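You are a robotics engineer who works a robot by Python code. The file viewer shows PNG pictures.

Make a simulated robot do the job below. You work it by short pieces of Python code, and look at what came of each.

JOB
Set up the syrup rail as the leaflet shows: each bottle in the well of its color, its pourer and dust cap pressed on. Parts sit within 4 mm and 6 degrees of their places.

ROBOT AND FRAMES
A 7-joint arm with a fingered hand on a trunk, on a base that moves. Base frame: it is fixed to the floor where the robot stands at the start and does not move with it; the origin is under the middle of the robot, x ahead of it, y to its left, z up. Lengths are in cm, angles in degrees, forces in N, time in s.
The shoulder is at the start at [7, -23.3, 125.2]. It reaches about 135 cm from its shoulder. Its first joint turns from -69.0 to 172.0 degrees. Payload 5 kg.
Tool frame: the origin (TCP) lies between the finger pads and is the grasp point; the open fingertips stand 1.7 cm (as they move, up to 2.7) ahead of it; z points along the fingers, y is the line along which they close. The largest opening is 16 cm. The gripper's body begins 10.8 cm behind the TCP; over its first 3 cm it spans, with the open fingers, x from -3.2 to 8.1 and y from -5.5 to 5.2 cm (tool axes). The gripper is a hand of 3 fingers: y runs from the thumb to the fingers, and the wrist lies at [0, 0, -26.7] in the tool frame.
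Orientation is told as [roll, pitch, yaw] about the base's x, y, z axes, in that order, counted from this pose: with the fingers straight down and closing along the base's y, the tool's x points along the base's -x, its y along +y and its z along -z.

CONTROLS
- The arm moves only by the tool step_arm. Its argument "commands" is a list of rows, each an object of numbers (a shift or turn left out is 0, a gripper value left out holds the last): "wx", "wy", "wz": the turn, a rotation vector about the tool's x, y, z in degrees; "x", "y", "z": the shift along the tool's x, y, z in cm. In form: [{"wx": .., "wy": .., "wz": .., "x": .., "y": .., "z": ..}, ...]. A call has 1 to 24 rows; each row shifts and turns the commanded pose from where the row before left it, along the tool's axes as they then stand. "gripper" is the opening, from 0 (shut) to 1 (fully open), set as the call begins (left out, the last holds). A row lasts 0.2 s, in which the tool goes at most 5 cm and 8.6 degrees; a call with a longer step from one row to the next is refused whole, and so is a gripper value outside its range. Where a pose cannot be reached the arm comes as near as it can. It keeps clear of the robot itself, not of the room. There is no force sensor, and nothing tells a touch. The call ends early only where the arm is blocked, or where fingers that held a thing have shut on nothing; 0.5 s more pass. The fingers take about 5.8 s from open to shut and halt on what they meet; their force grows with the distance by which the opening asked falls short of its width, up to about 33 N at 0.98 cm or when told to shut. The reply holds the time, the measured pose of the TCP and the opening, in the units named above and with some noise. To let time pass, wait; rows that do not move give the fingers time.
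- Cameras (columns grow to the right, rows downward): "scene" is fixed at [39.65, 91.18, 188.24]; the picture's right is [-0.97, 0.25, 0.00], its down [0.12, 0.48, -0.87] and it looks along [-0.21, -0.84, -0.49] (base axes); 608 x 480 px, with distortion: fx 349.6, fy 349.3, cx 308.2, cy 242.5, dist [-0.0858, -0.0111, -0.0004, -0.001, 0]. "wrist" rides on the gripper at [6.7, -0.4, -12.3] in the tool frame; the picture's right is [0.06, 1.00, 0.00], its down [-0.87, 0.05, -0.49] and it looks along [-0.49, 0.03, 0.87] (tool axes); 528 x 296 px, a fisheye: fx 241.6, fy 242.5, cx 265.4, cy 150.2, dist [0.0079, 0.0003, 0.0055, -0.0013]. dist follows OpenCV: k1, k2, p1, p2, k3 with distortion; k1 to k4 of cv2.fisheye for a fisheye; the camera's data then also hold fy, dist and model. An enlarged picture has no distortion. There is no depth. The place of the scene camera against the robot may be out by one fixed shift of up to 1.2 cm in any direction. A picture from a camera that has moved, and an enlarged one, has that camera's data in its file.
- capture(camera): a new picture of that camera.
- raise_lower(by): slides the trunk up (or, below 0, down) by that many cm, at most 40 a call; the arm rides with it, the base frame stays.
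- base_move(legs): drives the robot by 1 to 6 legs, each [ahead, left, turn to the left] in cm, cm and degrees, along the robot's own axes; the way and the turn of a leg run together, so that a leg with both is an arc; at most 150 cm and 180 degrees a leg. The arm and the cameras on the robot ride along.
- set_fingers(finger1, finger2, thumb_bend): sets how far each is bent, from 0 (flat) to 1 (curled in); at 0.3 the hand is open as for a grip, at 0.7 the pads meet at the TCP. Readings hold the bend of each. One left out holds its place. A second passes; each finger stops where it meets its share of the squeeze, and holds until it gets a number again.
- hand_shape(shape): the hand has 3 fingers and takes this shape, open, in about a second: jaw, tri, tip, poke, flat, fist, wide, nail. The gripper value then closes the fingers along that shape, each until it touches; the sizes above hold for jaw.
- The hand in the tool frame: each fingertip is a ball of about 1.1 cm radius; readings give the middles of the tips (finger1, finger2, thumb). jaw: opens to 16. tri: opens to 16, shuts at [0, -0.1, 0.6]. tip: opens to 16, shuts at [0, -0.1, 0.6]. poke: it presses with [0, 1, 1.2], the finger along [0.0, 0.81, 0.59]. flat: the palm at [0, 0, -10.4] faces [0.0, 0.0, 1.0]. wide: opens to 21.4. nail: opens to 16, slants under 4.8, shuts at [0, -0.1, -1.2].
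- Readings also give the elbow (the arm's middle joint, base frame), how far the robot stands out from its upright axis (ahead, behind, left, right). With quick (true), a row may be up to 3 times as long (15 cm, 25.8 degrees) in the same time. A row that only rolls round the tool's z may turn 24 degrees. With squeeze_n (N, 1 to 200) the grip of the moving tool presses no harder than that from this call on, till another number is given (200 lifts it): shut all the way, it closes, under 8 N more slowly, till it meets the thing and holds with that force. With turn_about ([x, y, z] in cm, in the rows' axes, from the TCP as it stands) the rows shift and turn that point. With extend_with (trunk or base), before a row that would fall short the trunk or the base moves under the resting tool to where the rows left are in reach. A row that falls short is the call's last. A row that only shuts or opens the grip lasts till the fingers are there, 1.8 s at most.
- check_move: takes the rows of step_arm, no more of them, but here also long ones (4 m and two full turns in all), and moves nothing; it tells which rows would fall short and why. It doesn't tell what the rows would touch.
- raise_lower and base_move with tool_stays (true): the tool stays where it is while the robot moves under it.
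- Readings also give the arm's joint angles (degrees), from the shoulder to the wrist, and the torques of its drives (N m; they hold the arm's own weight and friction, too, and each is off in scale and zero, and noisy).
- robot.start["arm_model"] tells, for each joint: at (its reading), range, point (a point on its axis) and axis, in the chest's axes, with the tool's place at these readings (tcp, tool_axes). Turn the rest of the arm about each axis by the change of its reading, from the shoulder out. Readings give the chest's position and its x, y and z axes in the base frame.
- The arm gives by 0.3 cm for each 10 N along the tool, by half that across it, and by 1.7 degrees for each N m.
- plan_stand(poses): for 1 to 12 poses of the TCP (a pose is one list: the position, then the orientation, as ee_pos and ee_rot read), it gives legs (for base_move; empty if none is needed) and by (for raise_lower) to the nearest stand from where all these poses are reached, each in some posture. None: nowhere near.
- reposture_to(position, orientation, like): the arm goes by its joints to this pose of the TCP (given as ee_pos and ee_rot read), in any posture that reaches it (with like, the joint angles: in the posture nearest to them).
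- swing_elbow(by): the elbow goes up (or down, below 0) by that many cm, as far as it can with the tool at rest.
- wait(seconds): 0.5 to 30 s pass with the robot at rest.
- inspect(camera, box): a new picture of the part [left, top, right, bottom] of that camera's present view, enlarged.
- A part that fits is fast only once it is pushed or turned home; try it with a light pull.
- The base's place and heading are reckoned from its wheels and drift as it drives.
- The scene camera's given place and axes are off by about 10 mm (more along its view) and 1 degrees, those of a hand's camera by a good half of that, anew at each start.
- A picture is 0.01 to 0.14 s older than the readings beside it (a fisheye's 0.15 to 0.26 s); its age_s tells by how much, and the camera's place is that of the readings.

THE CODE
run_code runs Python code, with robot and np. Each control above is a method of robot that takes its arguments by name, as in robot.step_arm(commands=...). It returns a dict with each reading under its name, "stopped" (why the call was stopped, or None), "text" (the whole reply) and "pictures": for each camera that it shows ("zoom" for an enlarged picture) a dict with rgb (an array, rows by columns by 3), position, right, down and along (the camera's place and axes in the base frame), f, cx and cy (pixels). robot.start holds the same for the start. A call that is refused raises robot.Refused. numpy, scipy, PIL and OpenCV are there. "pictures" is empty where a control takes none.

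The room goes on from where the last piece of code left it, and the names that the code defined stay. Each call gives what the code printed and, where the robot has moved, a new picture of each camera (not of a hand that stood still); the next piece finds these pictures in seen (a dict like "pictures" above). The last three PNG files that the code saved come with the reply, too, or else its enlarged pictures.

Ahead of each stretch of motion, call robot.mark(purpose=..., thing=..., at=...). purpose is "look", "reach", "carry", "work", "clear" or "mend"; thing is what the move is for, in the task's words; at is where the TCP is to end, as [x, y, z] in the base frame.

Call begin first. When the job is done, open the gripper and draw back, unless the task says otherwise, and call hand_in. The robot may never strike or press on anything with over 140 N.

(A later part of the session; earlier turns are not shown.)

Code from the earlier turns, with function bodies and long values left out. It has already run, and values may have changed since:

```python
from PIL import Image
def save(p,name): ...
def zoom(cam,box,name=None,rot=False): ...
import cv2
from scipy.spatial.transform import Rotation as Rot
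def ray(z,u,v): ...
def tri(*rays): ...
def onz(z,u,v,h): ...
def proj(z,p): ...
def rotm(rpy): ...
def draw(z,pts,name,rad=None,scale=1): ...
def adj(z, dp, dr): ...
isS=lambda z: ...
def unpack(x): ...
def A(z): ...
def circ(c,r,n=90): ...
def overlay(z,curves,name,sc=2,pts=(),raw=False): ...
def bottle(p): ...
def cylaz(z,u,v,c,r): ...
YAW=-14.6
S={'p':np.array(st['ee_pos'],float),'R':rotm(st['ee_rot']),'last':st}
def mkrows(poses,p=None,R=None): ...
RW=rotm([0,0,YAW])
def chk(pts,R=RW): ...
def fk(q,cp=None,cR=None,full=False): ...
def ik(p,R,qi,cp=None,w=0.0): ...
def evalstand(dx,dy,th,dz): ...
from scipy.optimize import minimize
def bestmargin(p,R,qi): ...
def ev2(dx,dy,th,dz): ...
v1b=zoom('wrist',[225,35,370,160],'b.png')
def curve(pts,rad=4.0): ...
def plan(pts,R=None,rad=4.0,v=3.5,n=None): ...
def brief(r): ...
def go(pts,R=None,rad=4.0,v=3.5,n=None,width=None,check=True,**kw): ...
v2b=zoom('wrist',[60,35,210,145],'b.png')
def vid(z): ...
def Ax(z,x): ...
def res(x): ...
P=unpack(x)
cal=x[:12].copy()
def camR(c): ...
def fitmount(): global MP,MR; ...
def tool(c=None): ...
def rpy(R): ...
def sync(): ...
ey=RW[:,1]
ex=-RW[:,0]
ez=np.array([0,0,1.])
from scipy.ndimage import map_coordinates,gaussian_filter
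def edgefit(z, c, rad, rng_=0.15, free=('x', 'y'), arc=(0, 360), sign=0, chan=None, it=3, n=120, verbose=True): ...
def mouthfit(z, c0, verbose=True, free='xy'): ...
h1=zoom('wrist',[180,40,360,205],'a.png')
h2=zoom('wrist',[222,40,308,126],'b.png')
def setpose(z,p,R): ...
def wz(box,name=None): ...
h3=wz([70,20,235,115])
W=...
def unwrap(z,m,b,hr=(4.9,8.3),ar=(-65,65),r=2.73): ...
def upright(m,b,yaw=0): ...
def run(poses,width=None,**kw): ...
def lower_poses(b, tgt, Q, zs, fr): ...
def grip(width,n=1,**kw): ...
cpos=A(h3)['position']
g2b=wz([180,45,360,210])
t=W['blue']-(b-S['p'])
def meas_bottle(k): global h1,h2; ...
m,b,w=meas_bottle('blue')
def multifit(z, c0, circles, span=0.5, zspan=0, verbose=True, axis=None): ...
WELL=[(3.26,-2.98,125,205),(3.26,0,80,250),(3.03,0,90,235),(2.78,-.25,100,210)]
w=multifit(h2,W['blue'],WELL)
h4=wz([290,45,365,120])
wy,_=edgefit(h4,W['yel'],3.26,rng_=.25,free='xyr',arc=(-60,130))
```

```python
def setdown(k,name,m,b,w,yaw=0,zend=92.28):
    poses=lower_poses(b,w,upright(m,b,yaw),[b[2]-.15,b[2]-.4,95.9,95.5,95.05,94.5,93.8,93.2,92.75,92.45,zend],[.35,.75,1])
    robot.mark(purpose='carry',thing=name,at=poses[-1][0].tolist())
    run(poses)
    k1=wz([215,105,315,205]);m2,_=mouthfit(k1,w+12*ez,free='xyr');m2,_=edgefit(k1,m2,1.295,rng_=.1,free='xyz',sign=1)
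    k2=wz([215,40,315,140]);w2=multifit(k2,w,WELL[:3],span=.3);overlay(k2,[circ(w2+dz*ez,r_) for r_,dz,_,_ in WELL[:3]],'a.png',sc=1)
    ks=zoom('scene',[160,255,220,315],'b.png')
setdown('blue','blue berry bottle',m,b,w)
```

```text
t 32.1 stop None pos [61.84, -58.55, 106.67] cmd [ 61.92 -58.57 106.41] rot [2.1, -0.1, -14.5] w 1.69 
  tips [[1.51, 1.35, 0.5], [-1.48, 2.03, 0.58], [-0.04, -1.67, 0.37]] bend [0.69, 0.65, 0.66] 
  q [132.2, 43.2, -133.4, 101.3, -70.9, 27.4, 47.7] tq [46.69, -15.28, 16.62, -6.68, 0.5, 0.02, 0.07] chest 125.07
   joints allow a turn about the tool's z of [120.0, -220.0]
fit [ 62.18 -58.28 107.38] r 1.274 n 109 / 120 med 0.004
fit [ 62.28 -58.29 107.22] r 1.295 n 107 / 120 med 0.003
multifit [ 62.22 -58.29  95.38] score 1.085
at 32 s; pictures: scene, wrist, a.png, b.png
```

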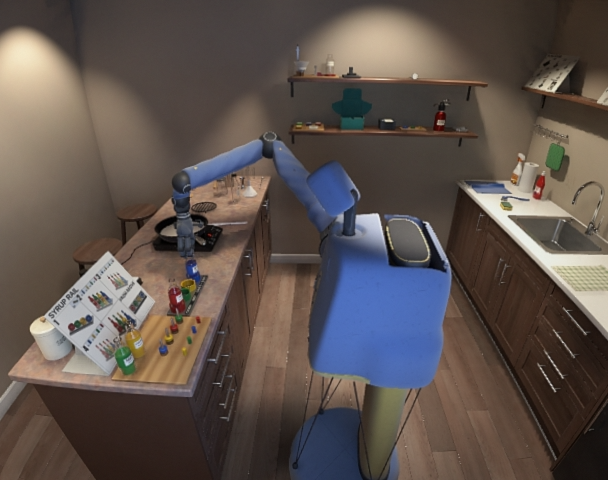

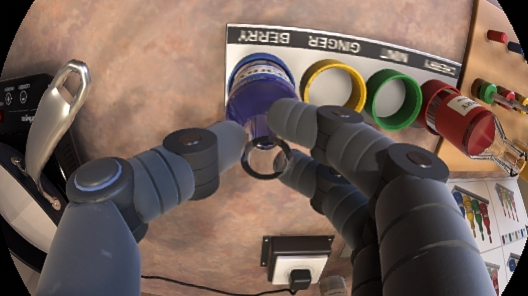

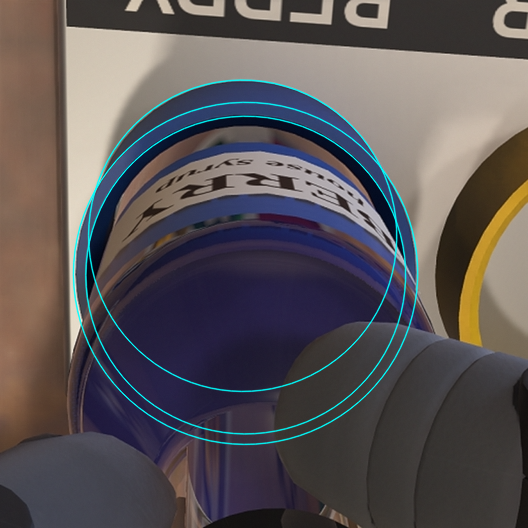

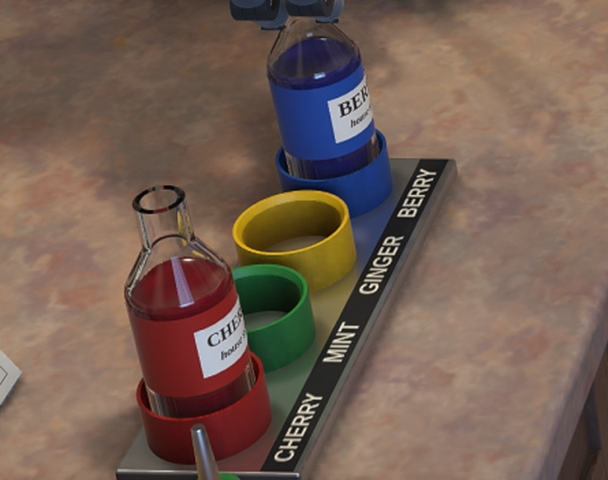

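```python
def fishray(c,u,v):
    K=np.array([[c['f'],0,c['cx']],[0,c['fy'],c['cy']],[0,0,1]]);n=cv2.fisheye.undistortPoints(np.array([[[u,v]]],float),K,np.array(c['dist'],float)).ravel()
    return np.r_[n,1]
cw=seen['wrist'];ct=adj({'position':MP,'right':MR[:,0],'down':MR[:,1],'along':MR[:,2]},cal[6:9],cal[9:12]);CT=np.stack([ct['right'],ct['down'],ct['along']],1)
print(ct['position'])
def toolpt(u,v,xx):
    d=CT@fishray(cw,u,v);o=ct['position'];return o+d*(xx-o[0])/d[0]
for nm,pts in {'4.7':[(377,117,2.7),(446,163,2.8),(158,138,1.3),(72,177,1.5)],'1.8':[(341,114,2.7),(413,159,2.8),(188,140,1.3),(99,178,1.5)],'6.45':[(391,121,2.7),(458,168,2.8),(143,139,1.3),(61,178,1.5)]}.items():
    print(nm,[toolpt(*p) for p in pts])
kk=wz([150,80,400,220]);
def toolcirc(c,r):
    a=np.linspace(0,2*np.pi,60);return S['p']+(np.array(c)+np.stack([0*a,r*np.cos(a),r*np.sin(a)],1))@S['R'].T
overlay(kk,[toolcirc(toolpt(341,114,2.7),1.15),toolcirc(toolpt(188,140,1.3),1.25)],'a.png')
```

```text
[  5.98  -0.05 -10.92]
4.7 [array([ 2.7 ,  5.09, -1.59]), array([ 2.8 ,  6.14, -5.46]), array([ 1.3 , -4.43, -2.19]), array([ 1.5 , -6.5 , -5.72])]
1.8 [array([ 2.7 ,  3.31, -1.71]), array([ 2.8 ,  4.74, -5.32]), array([ 1.3 , -3.03, -2.22]), array([ 1.5 , -5.31, -5.57])]
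6.45 [array([ 2.7 ,  5.68, -1.89]), array([ 2.8 ,  6.53, -5.74]), array([ 1.3 , -5.11, -2.35]), array([ 1.5 , -6.96, -5.87])]
at 32 s; pictures: a.png
```

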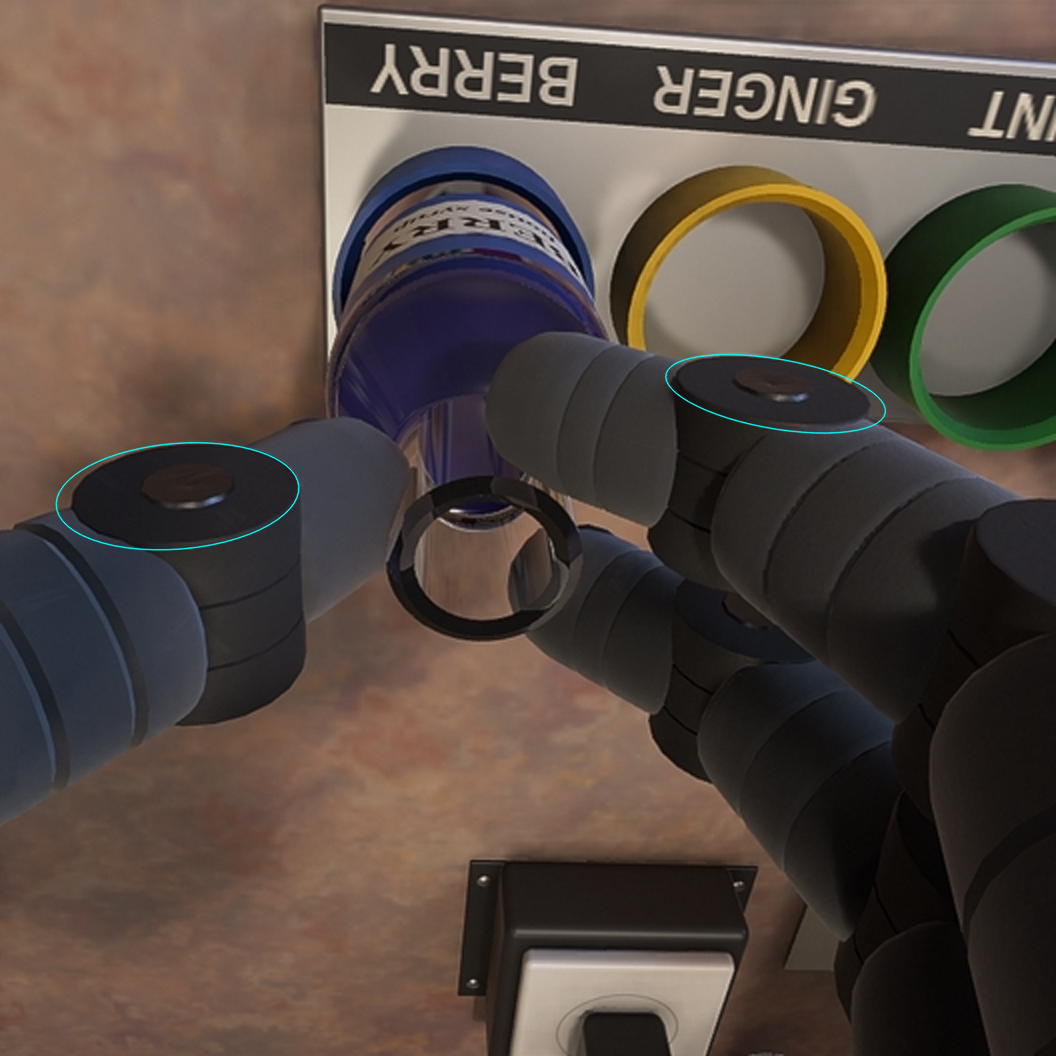

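```python
M={'red':np.array([67.80,-36.80,107.38])}
def release_and_next(k,name,nk,nname):
    robot.mark(purpose='clear',thing=name,at=S['p'].tolist())
    grip(4.0)
    k1=wz([215,105,315,205]);m2,_=mouthfit(k1,W[k]+12*ez,free='xyr');m2,_=edgefit(k1,m2,1.295,rng_=.1,free='xyz',sign=1);M[k]=m2
    g=P[nk]-.3*ey-.85*ez-.15*ex
    robot.mark(purpose='reach',thing=nname,at=g.tolist())
    go([S['p']+7*ez,g+7*ez,g],RW,rad=4.5,v=3.6)
    z=wz([180,60,360,210]);m,_=mouthfit(z,P[nk]-.1*ez,free='xyr');m,_=edgefit(z,m,1.295,rng_=.1,free='xyz',sign=1);print(S['R'].T@(m-S['p']));overlay(z,[circ(m,1.295)],'a.png',sc=1)
    return m
m=release_and_next('blue','blue berry bottle','b_yel','yellow ginger bottle')
```

```text
t 33.4 stop None pos [61.89, -58.57, 106.45] cmd [ 61.92 -58.57 106.41] rot [2.1, -0.1, -14.5] w 4.03 
  tips [[1.46, 3.22, 0.63], [-1.49, 3.09, 0.7], [-0.06, -3.29, 0.51]] bend [0.59, 0.6, 0.6] 
  q [132.0, 43.2, -133.4, 101.3, -70.8, 27.3, 47.7] tq [46.05, -15.02, 15.87, -6.97, 0.47, 0.2, 0.06] chest 125.06
   joints allow a turn about the tool's z of [120.0, -220.0]
fit [ 62.12 -58.29 107.38] r 1.299 n 120 / 120 med 0.003
fit [ 62.1  -58.29 107.41] r 1.295 n 120 / 120 med 0.003
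t 38.6 stop None pos [79.88, -12.45, 106.71] cmd [ 80.02 -12.42 106.58] rot [0.1, 0.1, -14.6] w 3.98 
  tips [[1.51, 3.04, 0.64], [-1.49, 3.09, 0.7], [-0.06, -3.29, 0.51]] bend [0.6, 0.6, 0.6] 
  q [121.2, 2.9, -116.7, 84.6, -68.1, 33.1, 77.1] tq [55.26, 7.85, 13.52, -8.15, 0.47, 0.08, 0.12] chest 125.21
   joints allow a turn about the tool's z of [100.0, -270.0]
fit [ 80.28 -12.38 107.33] r 1.276 n 118 / 120 med 0.003
fit [ 80.37 -12.4  107.18] r 1.295 n 118 / 120 med 0.003
[-0.34  0.1  -0.6 ]
at 39 s; pictures: scene, wrist, a.png
```

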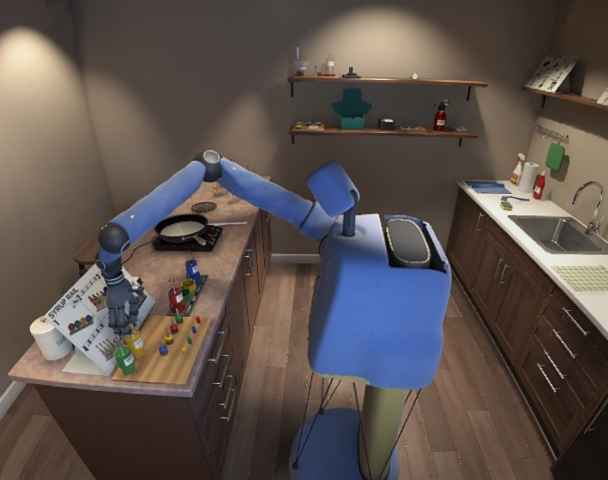

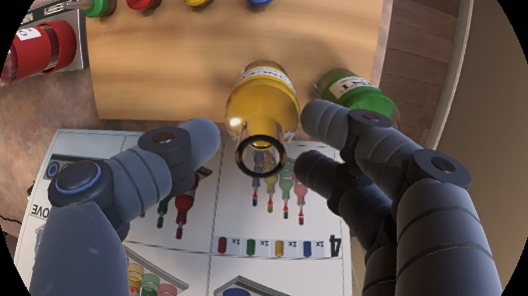

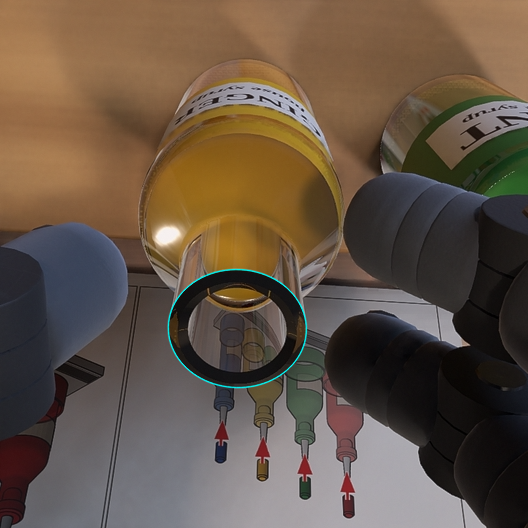

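```python
def meas_bottle(k):
    global h1,h2
    h1=wz([215,105,315,205]);h2=wz([222,40,308,126])
    m,rr=mouthfit(h1,S['p']+.7*ez+.2*ex+.3*ey,free='xyr')
    m,_=edgefit(h1,m,1.295,rng_=.1,free='xyz',sign=1)
    b=multifit(h2,m-15*ez,[(2.7,0,100,230),(2.73,4.3,110,220)],span=.8)
    b,_=edgefit(h2,b,2.7,rng_=.25,free='xy',arc=(100,230))
    w=multifit(h2,W[k],WELL,span=.4)
    print('mouth in tool',S['R'].T@(m-S['p']),'lean',m-b,'foot-well',b-w)
    overlay(h2,[circ(b,2.7),circ(w,3.26),circ(w-2.98*ez,3.26),circ(b+(m-b)*4.3/15,2.73)],'a.png')
    im=unwrap(h2,m,b);im[:,260]=[0,255,255];Image.fromarray(im).save('b.png')
    return m,b,w
def grip_and_carry(k,name,m):
    tp=m-.3*ex-.36*ey;tp[2]=S['p'][2]-.1
    r=go([tp],n=2,width=0.4)
    assert 1.1<r['grip_width']<2.1
    z=wz([215,105,315,205]);m,_=mouthfit(z,m,free='xyr');print(S['R'].T@(m-S['p']))
    assert abs((S['R'].T@(m-S['p']))[0])<.5
    t=W[k].copy();t[2]=110.8
    robot.mark(purpose='carry',thing=name,at=[t[0],t[1],106.6])
    fr=W['red']-10.5*ex+1*ey;fr[2]=117
    f2=W[k]-5*ex;f2[2]=115
    pts=[[S['p'][0],S['p'][1],117],fr]+([f2] if k=='green' else [])+[[t[0],t[1],114],t]
    rad=[4.5,10]+([3] if k=='green' else [])+[2.5]
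    c=curve([S['p']]+pts,rad);print('clearance to red axis',np.linalg.norm(c[:,:2]-W['red'][:2],axis=1).min(),min(np.linalg.norm(p[:2]-W['red'][:2]) for p,_ in plan(pts,RW,rad,n=200)))
    assert min(np.linalg.norm(p[:2]-W['red'][:2]) for p,_ in plan(pts,RW,rad,n=200))>6.9
    go(pts,RW,rad=rad,v=3.6)
    return meas_bottle(k)
t=W['yel'];fr=W['red']-10.5*ex+ey;fr[2]=117
print(min(np.linalg.norm(p[:2]-W['red'][:2]) for p,_ in plan([[S['p'][0],S['p'][1],117],fr,[t[0],t[1],114],[t[0],t[1],110.8]],RW,[4.5,10,2.5],n=200)))
m,b,w=grip_and_carry('yel','yellow ginger bottle',m)
```

```text
7.737027909909331
t 39.5 stop None pos [80.03, -12.64, 106.54] cmd [ 79.99 -12.68 106.48] rot [0.1, 0.1, -14.6] w 2.2 
  tips [[1.46, 2.19, 0.62], [-1.49, 2.16, 0.73], [-0.03, -2.22, 0.51]] bend [0.64, 0.64, 0.65] 
  q [121.0, 3.1, -116.8, 84.7, -68.0, 32.9, 77.1] tq [55.13, 7.21, 13.69, -8.04, 0.23, 0.13, 0.24] chest 125.21
   joints allow a turn about the tool's z of [100.0, -270.0]
Traceback (most recent call last):
  File "code35", line 32, in <module>
    m,b,w=grip_and_carry('yel','yellow ginger bottle',m)
          ~~~~~~~~~~~~~~^^^^^^^^^^^^^^^^^^^^^^^^^^^^^^^^
  File "code35", line 17, in grip_and_carry
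    assert 1.1<r['grip_width']<2.1
           ^^^^^^^^^^^^^^^^^^^^^^^
AssertionError
at 40 s; pictures: scene, wrist
```

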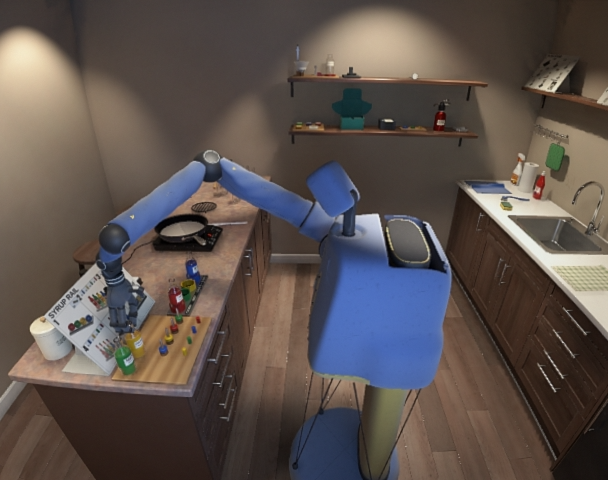

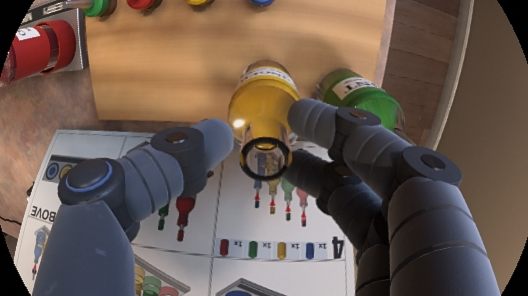

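```python
def carry(k,name,m):
    r=S['last'];assert 1.1<r['grip_width']<2.0
    z=wz([215,105,315,205]);m,_=mouthfit(z,m,free='xyr');print(S['R'].T@(m-S['p']))
    assert abs((S['R'].T@(m-S['p']))[0])<.5
    t=W[k].copy();t[2]=110.8
    robot.mark(purpose='carry',thing=name,at=[t[0],t[1],106.6])
    fr=W['red']-10.5*ex+1*ey;fr[2]=117
    f2=W[k]-5*ex-.5*ey;f2[2]=115
    pts=[[S['p'][0],S['p'][1],117],fr]+([f2] if k=='green' else [])+[[t[0],t[1],114],t]
    rad=[4.5,10]+([3] if k=='green' else [])+[2.5]
    cl=min(np.linalg.norm(p[:2]-W['red'][:2]) for p,_ in plan(pts,RW,rad,n=200));print('clear',cl);assert cl>6.9
    go(pts,RW,rad=rad,v=3.6)
    return meas_bottle(k)
grip(0.4)
m,b,w=carry('yel','yellow ginger bottle',m)
```

```text
t 40.2 stop None pos [80.02, -12.65, 106.5] cmd [ 79.99 -12.68 106.48] rot [0.1, 0.1, -14.6] w 1.61 
  tips [[1.55, 1.36, 0.5], [-1.45, 2.1, 0.56], [-0.03, -1.84, 0.4]] bend [0.69, 0.65, 0.66] 
  q [121.0, 3.1, -116.8, 84.7, -68.0, 32.9, 77.1] tq [56.18, 7.83, 13.51, -8.48, 0.52, 0.07, 0.18] chest 125.21
   joints allow a turn about the tool's z of [100.0, -270.0]
fit [ 80.47 -12.51 107.18] r 1.319 n 119 / 120 med 0.003
[-0.42  0.28 -0.7 ]
clear 7.732942701397819
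t 45.3 stop None pos [63.88, -50.99, 110.93] cmd [ 63.98 -51.06 110.8 ] rot [0.0, 0.0, -14.5] w 1.55 
  tips [[1.54, 1.06, 0.4], [-1.45, 2.1, 0.56], [0.01, -1.57, 0.34]] bend [0.7, 0.65, 0.67] 
  q [133.6, 36.8, -129.9, 102.7, -72.2, 30.0, 54.8] tq [49.59, -11.25, 16.6, -8.47, 0.47, 0.08, 0.17] chest 125.17
   joints allow a turn about the tool's z of [120.0, -230.0]
fit [ 64.64 -50.72 111.5 ] r 1.319 n 116 / 120 med 0.008
fit [ 64.52 -50.7  111.69] r 1.295 n 117 / 120 med 0.008
multifit [ 64.04 -50.99  96.69] score 0.942
fit [ 64.04 -51.    96.69] r 2.700 n 40 / 44 med 0.008
multifit [ 64.12 -51.17  95.38] score 1.024
mouth in tool [-0.44  0.48 -0.89] lean [ 0.48  0.3  15.  ] foot-well [-0.08  0.17  1.31]
at 45 s; pictures: scene, wrist, a.png, b.png
```

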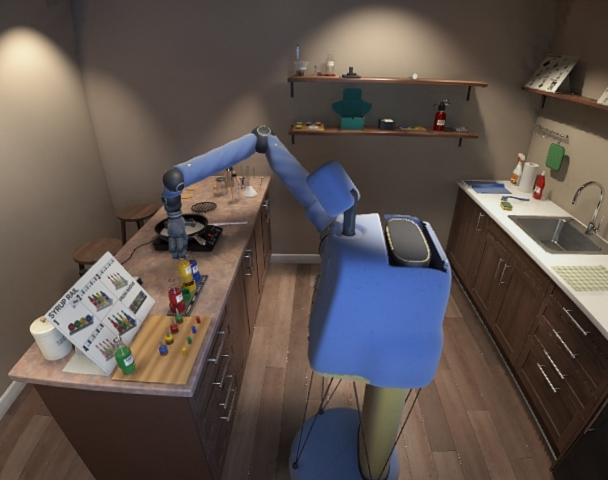

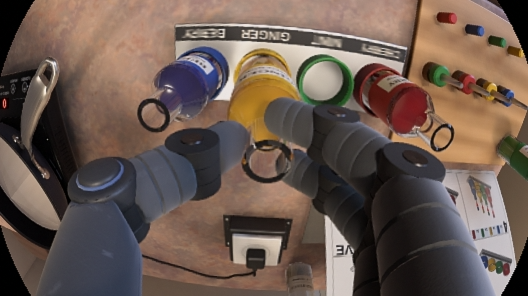

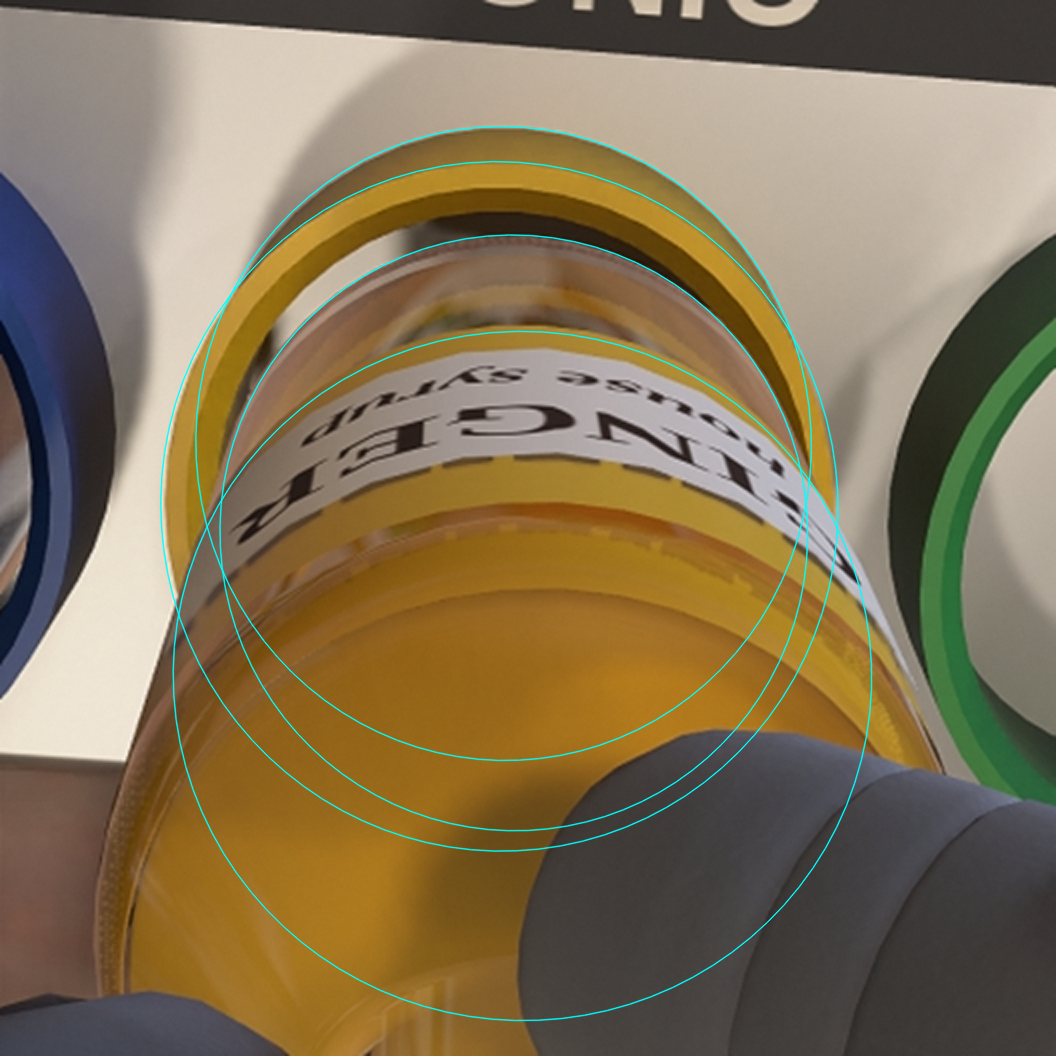

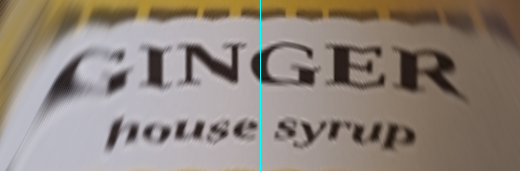

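```python
setdown('yel','yellow ginger bottle',m,b,w,zend=92.3)
```

```text
t 47.9 stop None pos [63.49, -51.47, 106.65] cmd [ 63.61 -51.51 106.4 ] rot [1.4, -1.4, -14.5] w 1.53 
  tips [[1.56, 1.28, 0.46], [-1.45, 2.1, 0.56], [0.01, -1.57, 0.34]] bend [0.7, 0.65, 0.67] 
  q [131.1, 39.5, -130.2, 105.3, -68.7, 25.7, 56.4] tq [50.3, -12.31, 17.09, -7.43, 0.44, 0.18, 0.1] chest 125.04
   joints allow a turn about the tool's z of [120.0, -230.0]
fit [ 64.05 -51.15 107.38] r 1.299 n 111 / 120 med 0.003
fit [ 64.03 -51.15 107.41] r 1.295 n 111 / 120 med 0.003
multifit [ 64.14 -51.16  95.38] score 1.144
at 48 s; pictures: scene, wrist, a.png, b.png
```

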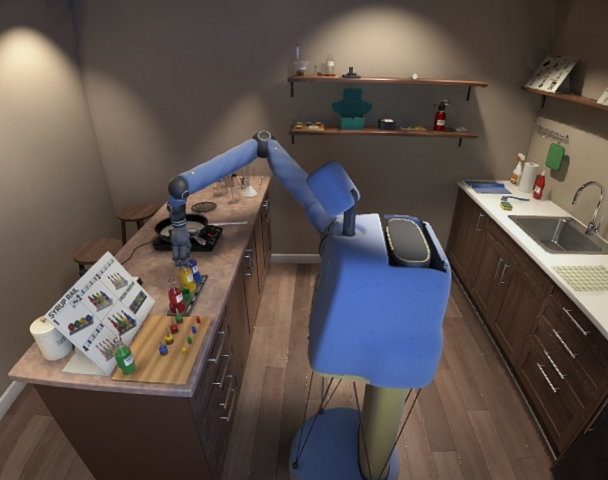

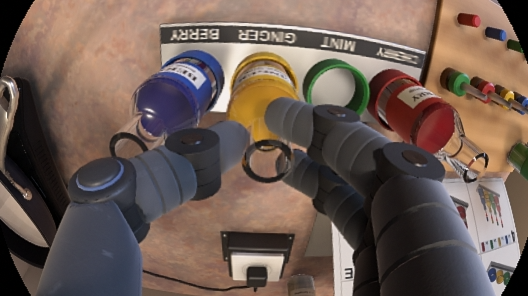

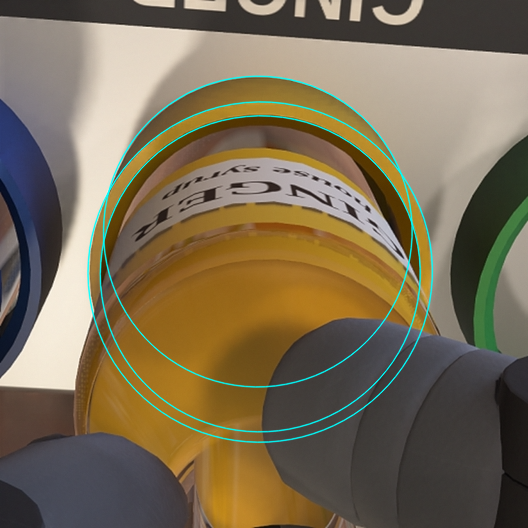

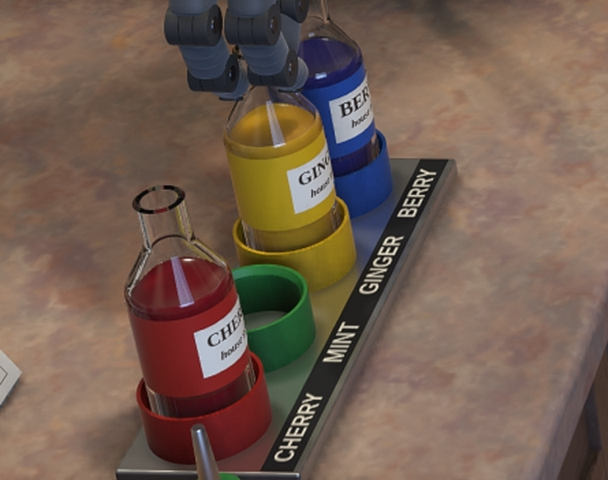

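```python
robot.mark(purpose='clear',thing='yellow ginger bottle',at=S['p'].tolist())
grip(3.7)
k1=wz([215,105,315,205]);m2,_=mouthfit(k1,W['yel']+12*ez,free='xyr');M['yel'],_=edgefit(k1,m2,1.295,rng_=.1,free='xyz',sign=1)
g=P['b_green']+[.12,-.23,-.25]-.33*ey-.7*ez-.15*ex
robot.mark(purpose='reach',thing='green mint bottle',at=g.tolist())
go([S['p']+7*ez,g+7*ez,g],RW,rad=4.5,v=3.6)
z=wz([180,60,360,210]);m,_=mouthfit(z,P['b_green']-.2*ez,free='xyr');m,_=edgefit(z,m,1.295,rng_=.1,free='xyz',sign=1);print(S['R'].T@(m-S['p']));overlay(z,[circ(m,1.295)],'a.png',sc=1)
```

```text
t 49.1 stop None pos [63.49, -51.5, 106.68] cmd [ 63.61 -51.51 106.4 ] rot [1.5, -1.5, -14.5] w 3.67 
  tips [[1.53, 2.87, 0.55], [-1.51, 3.06, 0.57], [-0.06, -3.06, 0.48]] bend [0.61, 0.61, 0.61] 
  q [131.1, 39.5, -130.2, 105.2, -68.7, 25.7, 56.3] tq [46.14, -12.0, 15.23, -6.7, 0.43, 0.07, 0.14] chest 125.05
   joints allow a turn about the tool's z of [120.0, -230.0]
fit [ 64.03 -51.32 107.38] r 1.278 n 120 / 120 med 0.003
fit [ 64.12 -51.34 107.25] r 1.295 n 120 / 120 med 0.003
t 54.8 stop None pos [82.23, -5.13, 106.57] cmd [ 82.18  -4.93 106.48] rot [0.2, -0.1, -14.7] w 3.63 
  tips [[1.46, 2.91, 0.71], [-1.48, 2.83, 0.57], [-0.06, -3.06, 0.48]] bend [0.61, 0.61, 0.61] 
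  q [120.5, -4.4, -116.5, 77.9, -67.7, 35.3, 78.7] tq [54.97, 11.12, 12.98, -9.12, 0.49, 0.08, 0.17] chest 125.09
   joints allow a turn about the tool's z of [100.0, -270.0]
fit [ 82.46  -4.66 107.23] r 1.310 n 120 / 120 med 0.003
fit [ 82.39  -4.65 107.35] r 1.295 n 120 / 120 med 0.003
[-0.13  0.32 -0.86]
at 55 s; pictures: scene, wrist, a.png
```

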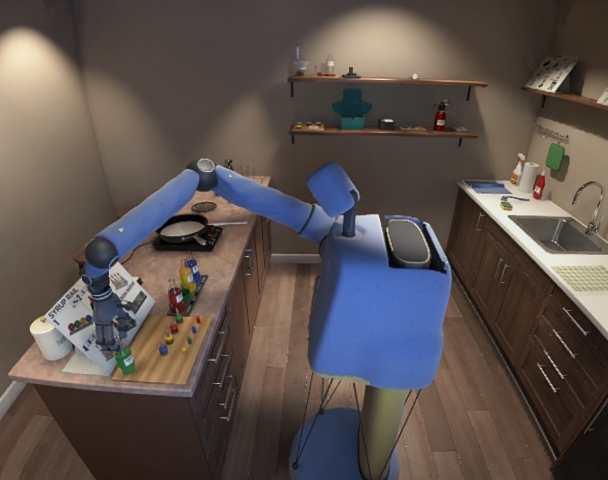

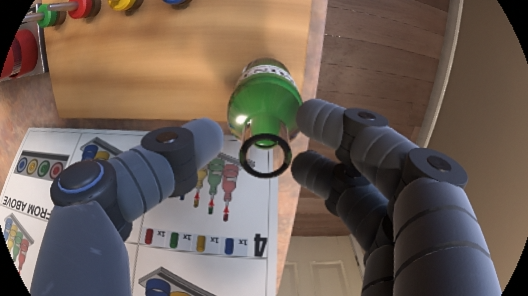

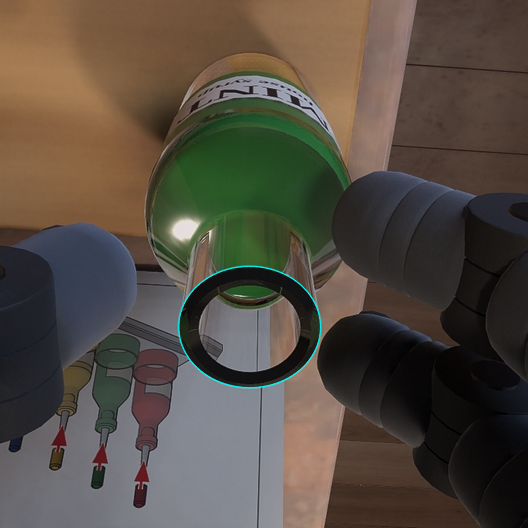

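```python
t=W['green'].copy();t[2]=110.8;fr=W['red']-10.5*ex+ey;fr[2]=117;f2=W['green']-5*ex-.5*ey;f2[2]=115
pp=plan([[S['p'][0],S['p'][1],117],fr,f2,[t[0],t[1],114],t],RW,[4.5,10,3,2.5],n=200)
cl=[min(np.linalg.norm(p[:2]-W[k][:2]) for p,_ in pp) for k in('red','yel')];print(cl);assert min(cl)>7
grip(0.5)
m,b,w=carry('green','green mint bottle',m)
```

```text
[np.float64(7.407487072009097), np.float64(7.367158820177067)]
t 56.9 stop None pos [82.26, -5.11, 106.56] cmd [ 82.18  -4.93 106.48] rot [0.2, -0.1, -14.8] w 1.54 
  tips [[1.58, 1.71, 0.6], [-1.48, 1.9, 0.56], [0.0, -1.68, 0.42]] bend [0.67, 0.66, 0.67] 
  q [120.5, -4.5, -116.5, 77.9, -67.8, 35.3, 78.7] tq [58.69, 10.76, 13.75, -9.79, 0.25, 0.1, 0.17] chest 125.08
   joints allow a turn about the tool's z of [100.0, -270.0]
fit [ 82.47  -4.58 107.35] r 1.320 n 114 / 120 med 0.008
[-0.19  0.41 -0.86]
clear 7.407487072009097
t 62.2 stop None pos [65.83, -43.93, 110.95] cmd [ 65.88 -43.9  110.8 ] rot [-0.2, 0.1, -14.6] w 1.57 
  tips [[1.52, 1.64, 0.51], [-1.48, 1.9, 0.56], [0.0, -1.68, 0.42]] bend [0.67, 0.66, 0.67] 
  q [132.1, 32.1, -126.7, 103.6, -70.7, 30.6, 61.7] tq [51.09, -8.16, 16.8, -8.24, 0.45, 0.13, 0.18] chest 125.08
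   joints allow a turn about the tool's z of [110.0, -240.0]
fit [ 66.28 -43.53 111.5 ] r 1.350 n 112 / 120 med 0.006
fit [ 66.03 -43.48 111.92] r 1.295 n 113 / 120 med 0.006
multifit [ 66.1  -43.84  96.92] score 0.992
fit [ 66.   -43.93  96.92] r 2.700 n 38 / 44 med 0.008
multifit [ 65.95 -43.87  95.38] score 1.003
mouth in tool [-0.04  0.44 -1.12] lean [ 0.03  0.45 15.  ] foot-well [ 0.06 -0.07  1.54]
at 62 s; pictures: scene, wrist, a.png, b.png
```

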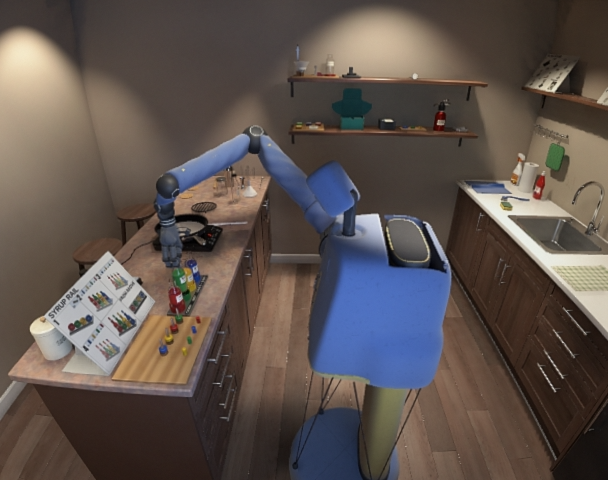

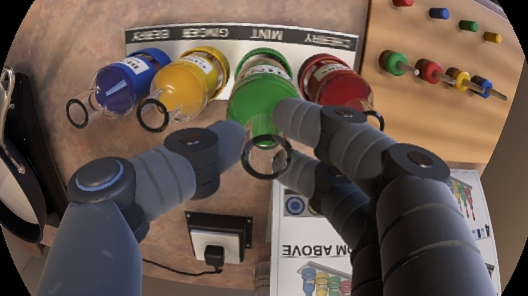

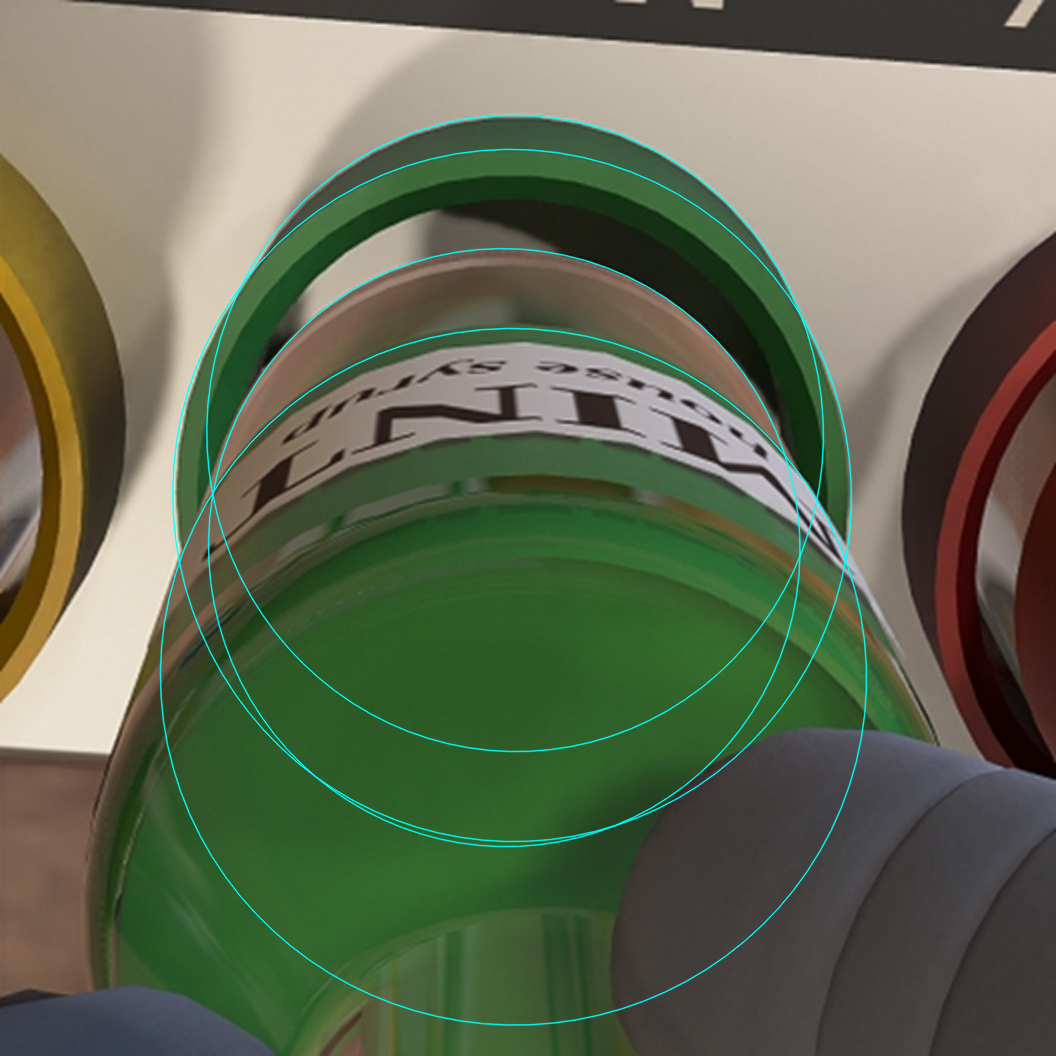

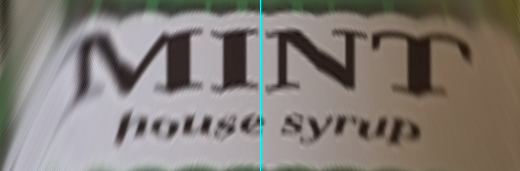

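```python
setdown('green','green mint bottle',m,b,w,yaw=-1.2,zend=92.3)
sp=zoom('scene',[158,310,204,358],'c.png')
```

```text
t 64.6 stop None pos [65.93, -44.37, 106.35] cmd [ 65.79 -44.24 106.18] rot [1.6, 0.3, -15.6] w 1.58 
  tips [[1.52, 1.64, 0.51], [-1.48, 1.9, 0.56], [0.0, -1.68, 0.42]] bend [0.67, 0.66, 0.67] 
  q [128.8, 33.7, -127.0, 104.6, -67.7, 27.8, 63.5] tq [49.07, -8.54, 15.86, -7.13, 0.49, 0.19, 0.13] chest 125.07
   joints allow a turn about the tool's z of [110.0, -240.0]
fit [ 65.91 -43.87 107.38] r 1.281 n 118 / 120 med 0.004
fit [ 65.97 -43.88 107.27] r 1.295 n 118 / 120 med 0.003
multifit [ 65.94 -43.93  95.38] score 1.154
at 65 s; pictures: scene, wrist, a.png, b.png, c.png
```

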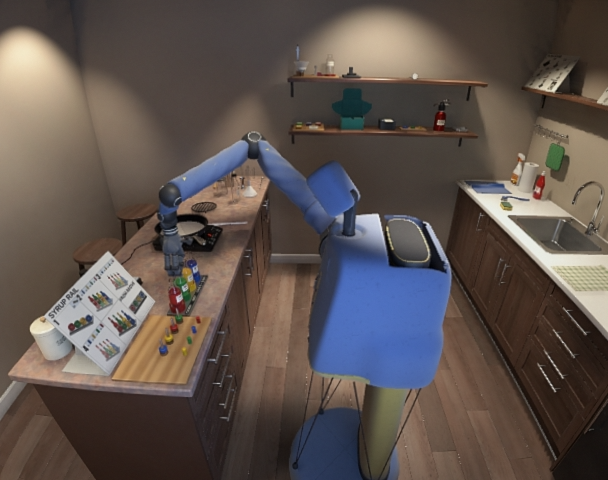

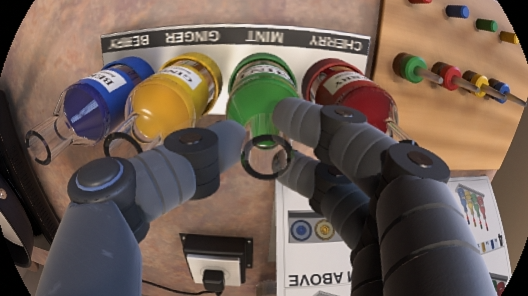

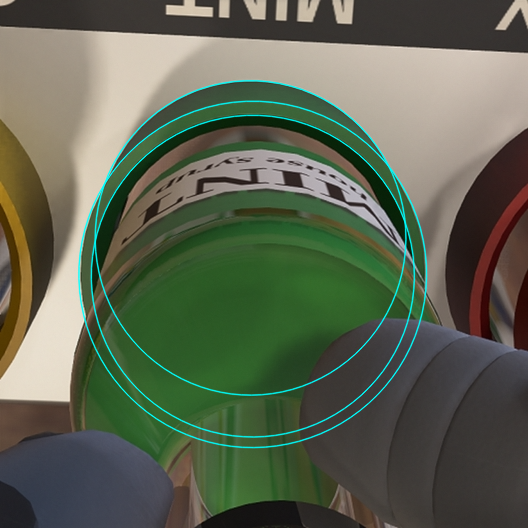

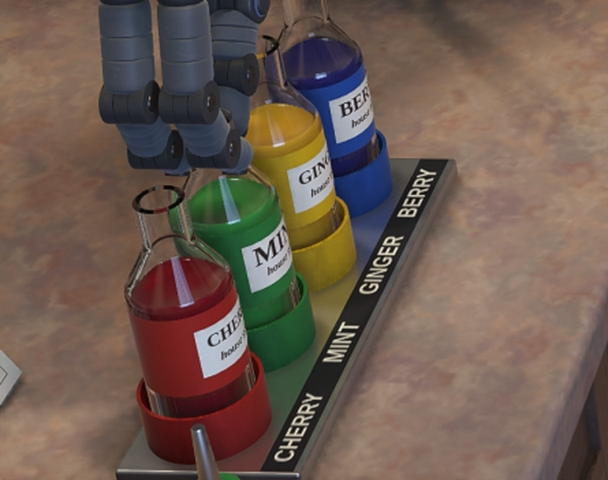

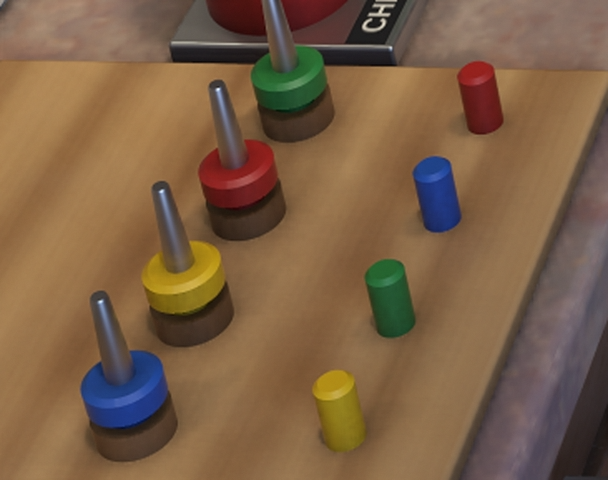

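```python
PK=['red','green','yel','blue']
def pourer(t): # t: spout tip
    return [circ(t,.28),circ(t-4*ez,.5),circ(t-4*ez,1.2),circ(t-4.2*ez,1.4),circ(t-5.2*ez,1.4),circ(t-5.8*ez,1.45),circ(t-7*ez,1.45)]
def cap(t): return [circ(t,.55),circ(t-.2*ez,.73),circ(t-2.7*ez,.73)]
cs=sum([pourer(P['p_%s_tip'%k])+cap(P['c_'+k]) for k in PK],[])
overlay(sp,cs,'a.png');overlay(v1b,cs,'b.png');overlay(v2b,cs,'c.png')
```

```text
at 65 s; pictures: a.png, b.png, c.png
```

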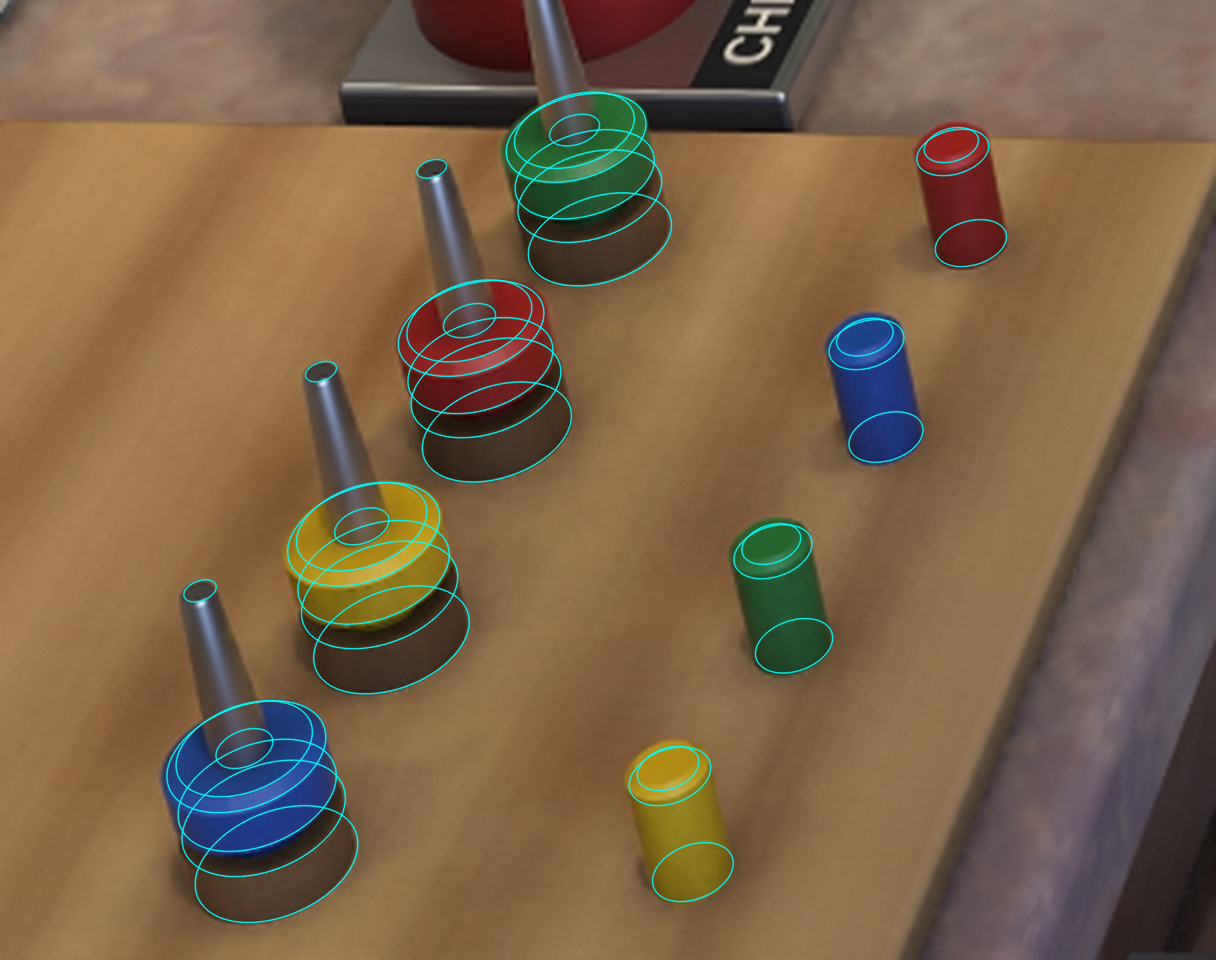

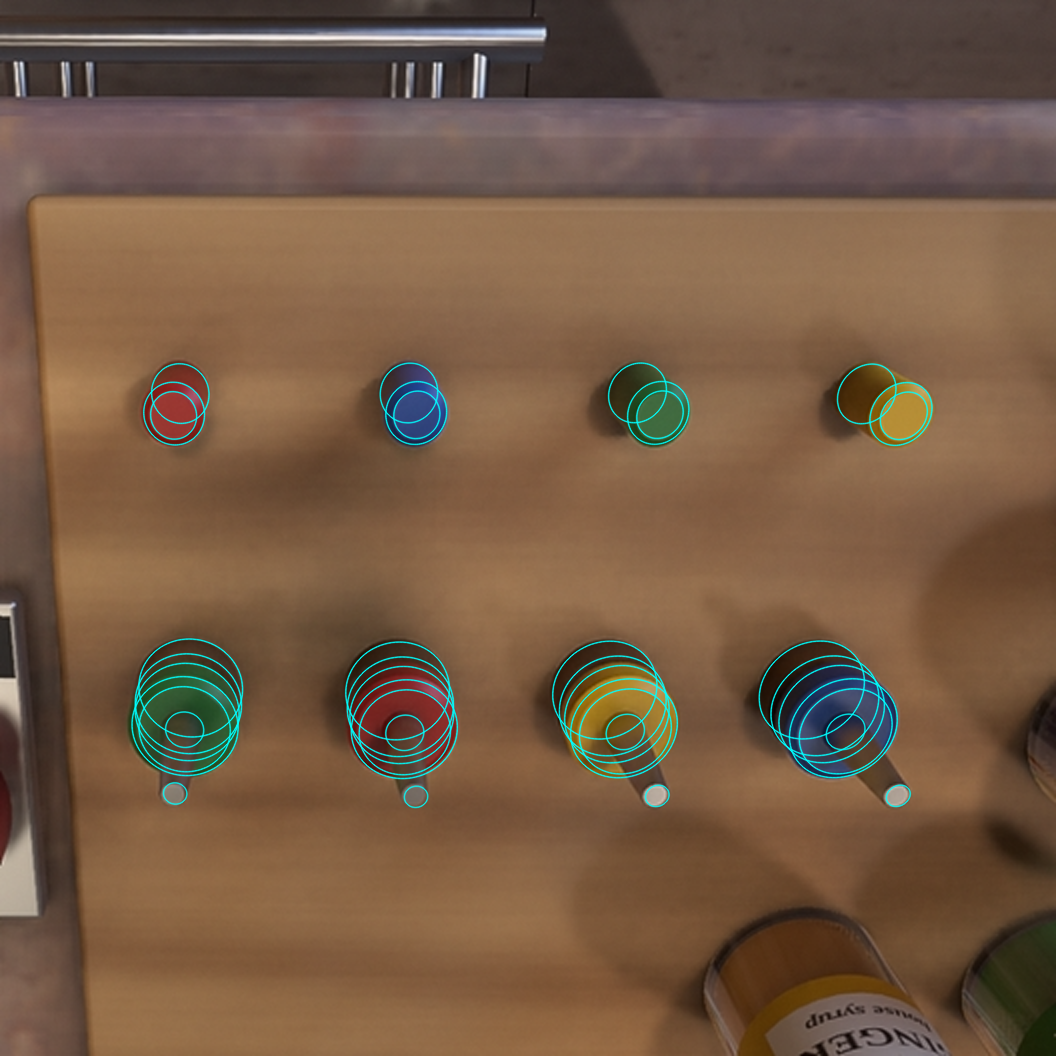

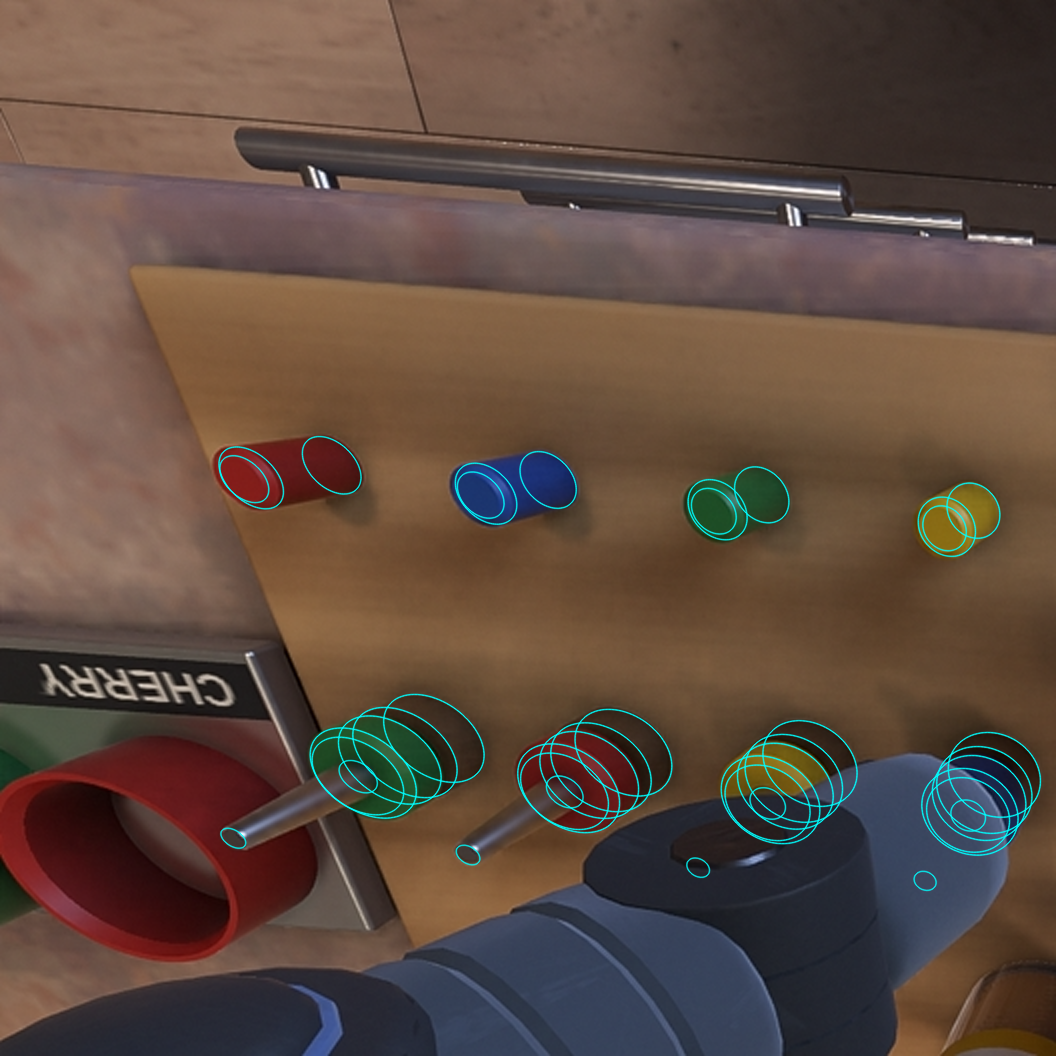

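```python
def tipcircles(z,tips=None,rad=(1.1,1.1,1.15)):
    tips=S['last']['fingertips'] if tips is None else tips;o=A(z)['position'];out=[]
    for t,r_ in zip(tips,rad):
        c=S['p']+S['R']@np.array(t);d=(c-o)/np.linalg.norm(c-o);e1=np.cross(d,ez);e1/=np.linalg.norm(e1);e2=np.cross(d,e1);a=np.linspace(0,2*np.pi,60)
        out.append(c+r_*(np.outer(np.cos(a),e1)+np.outer(np.sin(a),e2)))
    return out
z=wz([195,80,335,210]);m2,_=mouthfit(z,W['green']+11.9*ez)
overlay(z,tipcircles(z)+[circ(m2-1.6*ez,1.295)],'a.png')
RP=rotm([0,0,YAW-60])
for pts in ([S['p']+7*ez,[67.9,-22,113],[67.9,-22,95.4],[67.9,-22,113],[67.8,-36.8,113],[67.8,-36.8,108],[70.8,-10.7,115],[70.8,-10.7,95.4],[70.8,-10.7,118],[62.1,-58.3,118],[62.1,-58.3,108]],[S['p']+7*ez,[63,-8.7,113],[63,-8.7,94.7],[58.7,-25.6,94.7],[58.7,-25.6,120],[62,-58,120]]):
    chk(pts,RP)
```

```text
fit [ 65.96 -43.88 107.28] r 1.290 n 114 / 120 med 0.003
every row is in reach
fingertips at the last pose, as now bent (base frame): [[63.1, -56.4, 107.5], [64.2, -59.2, 107.5], [60.3, -58.7, 107.7]]
every row is in reach
fingertips at the last pose, as now bent (base frame): [[63.0, -56.1, 119.5], [64.1, -58.9, 119.5], [60.2, -58.4, 119.7]]
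at 65 s; pictures: scene, wrist, a.png
```

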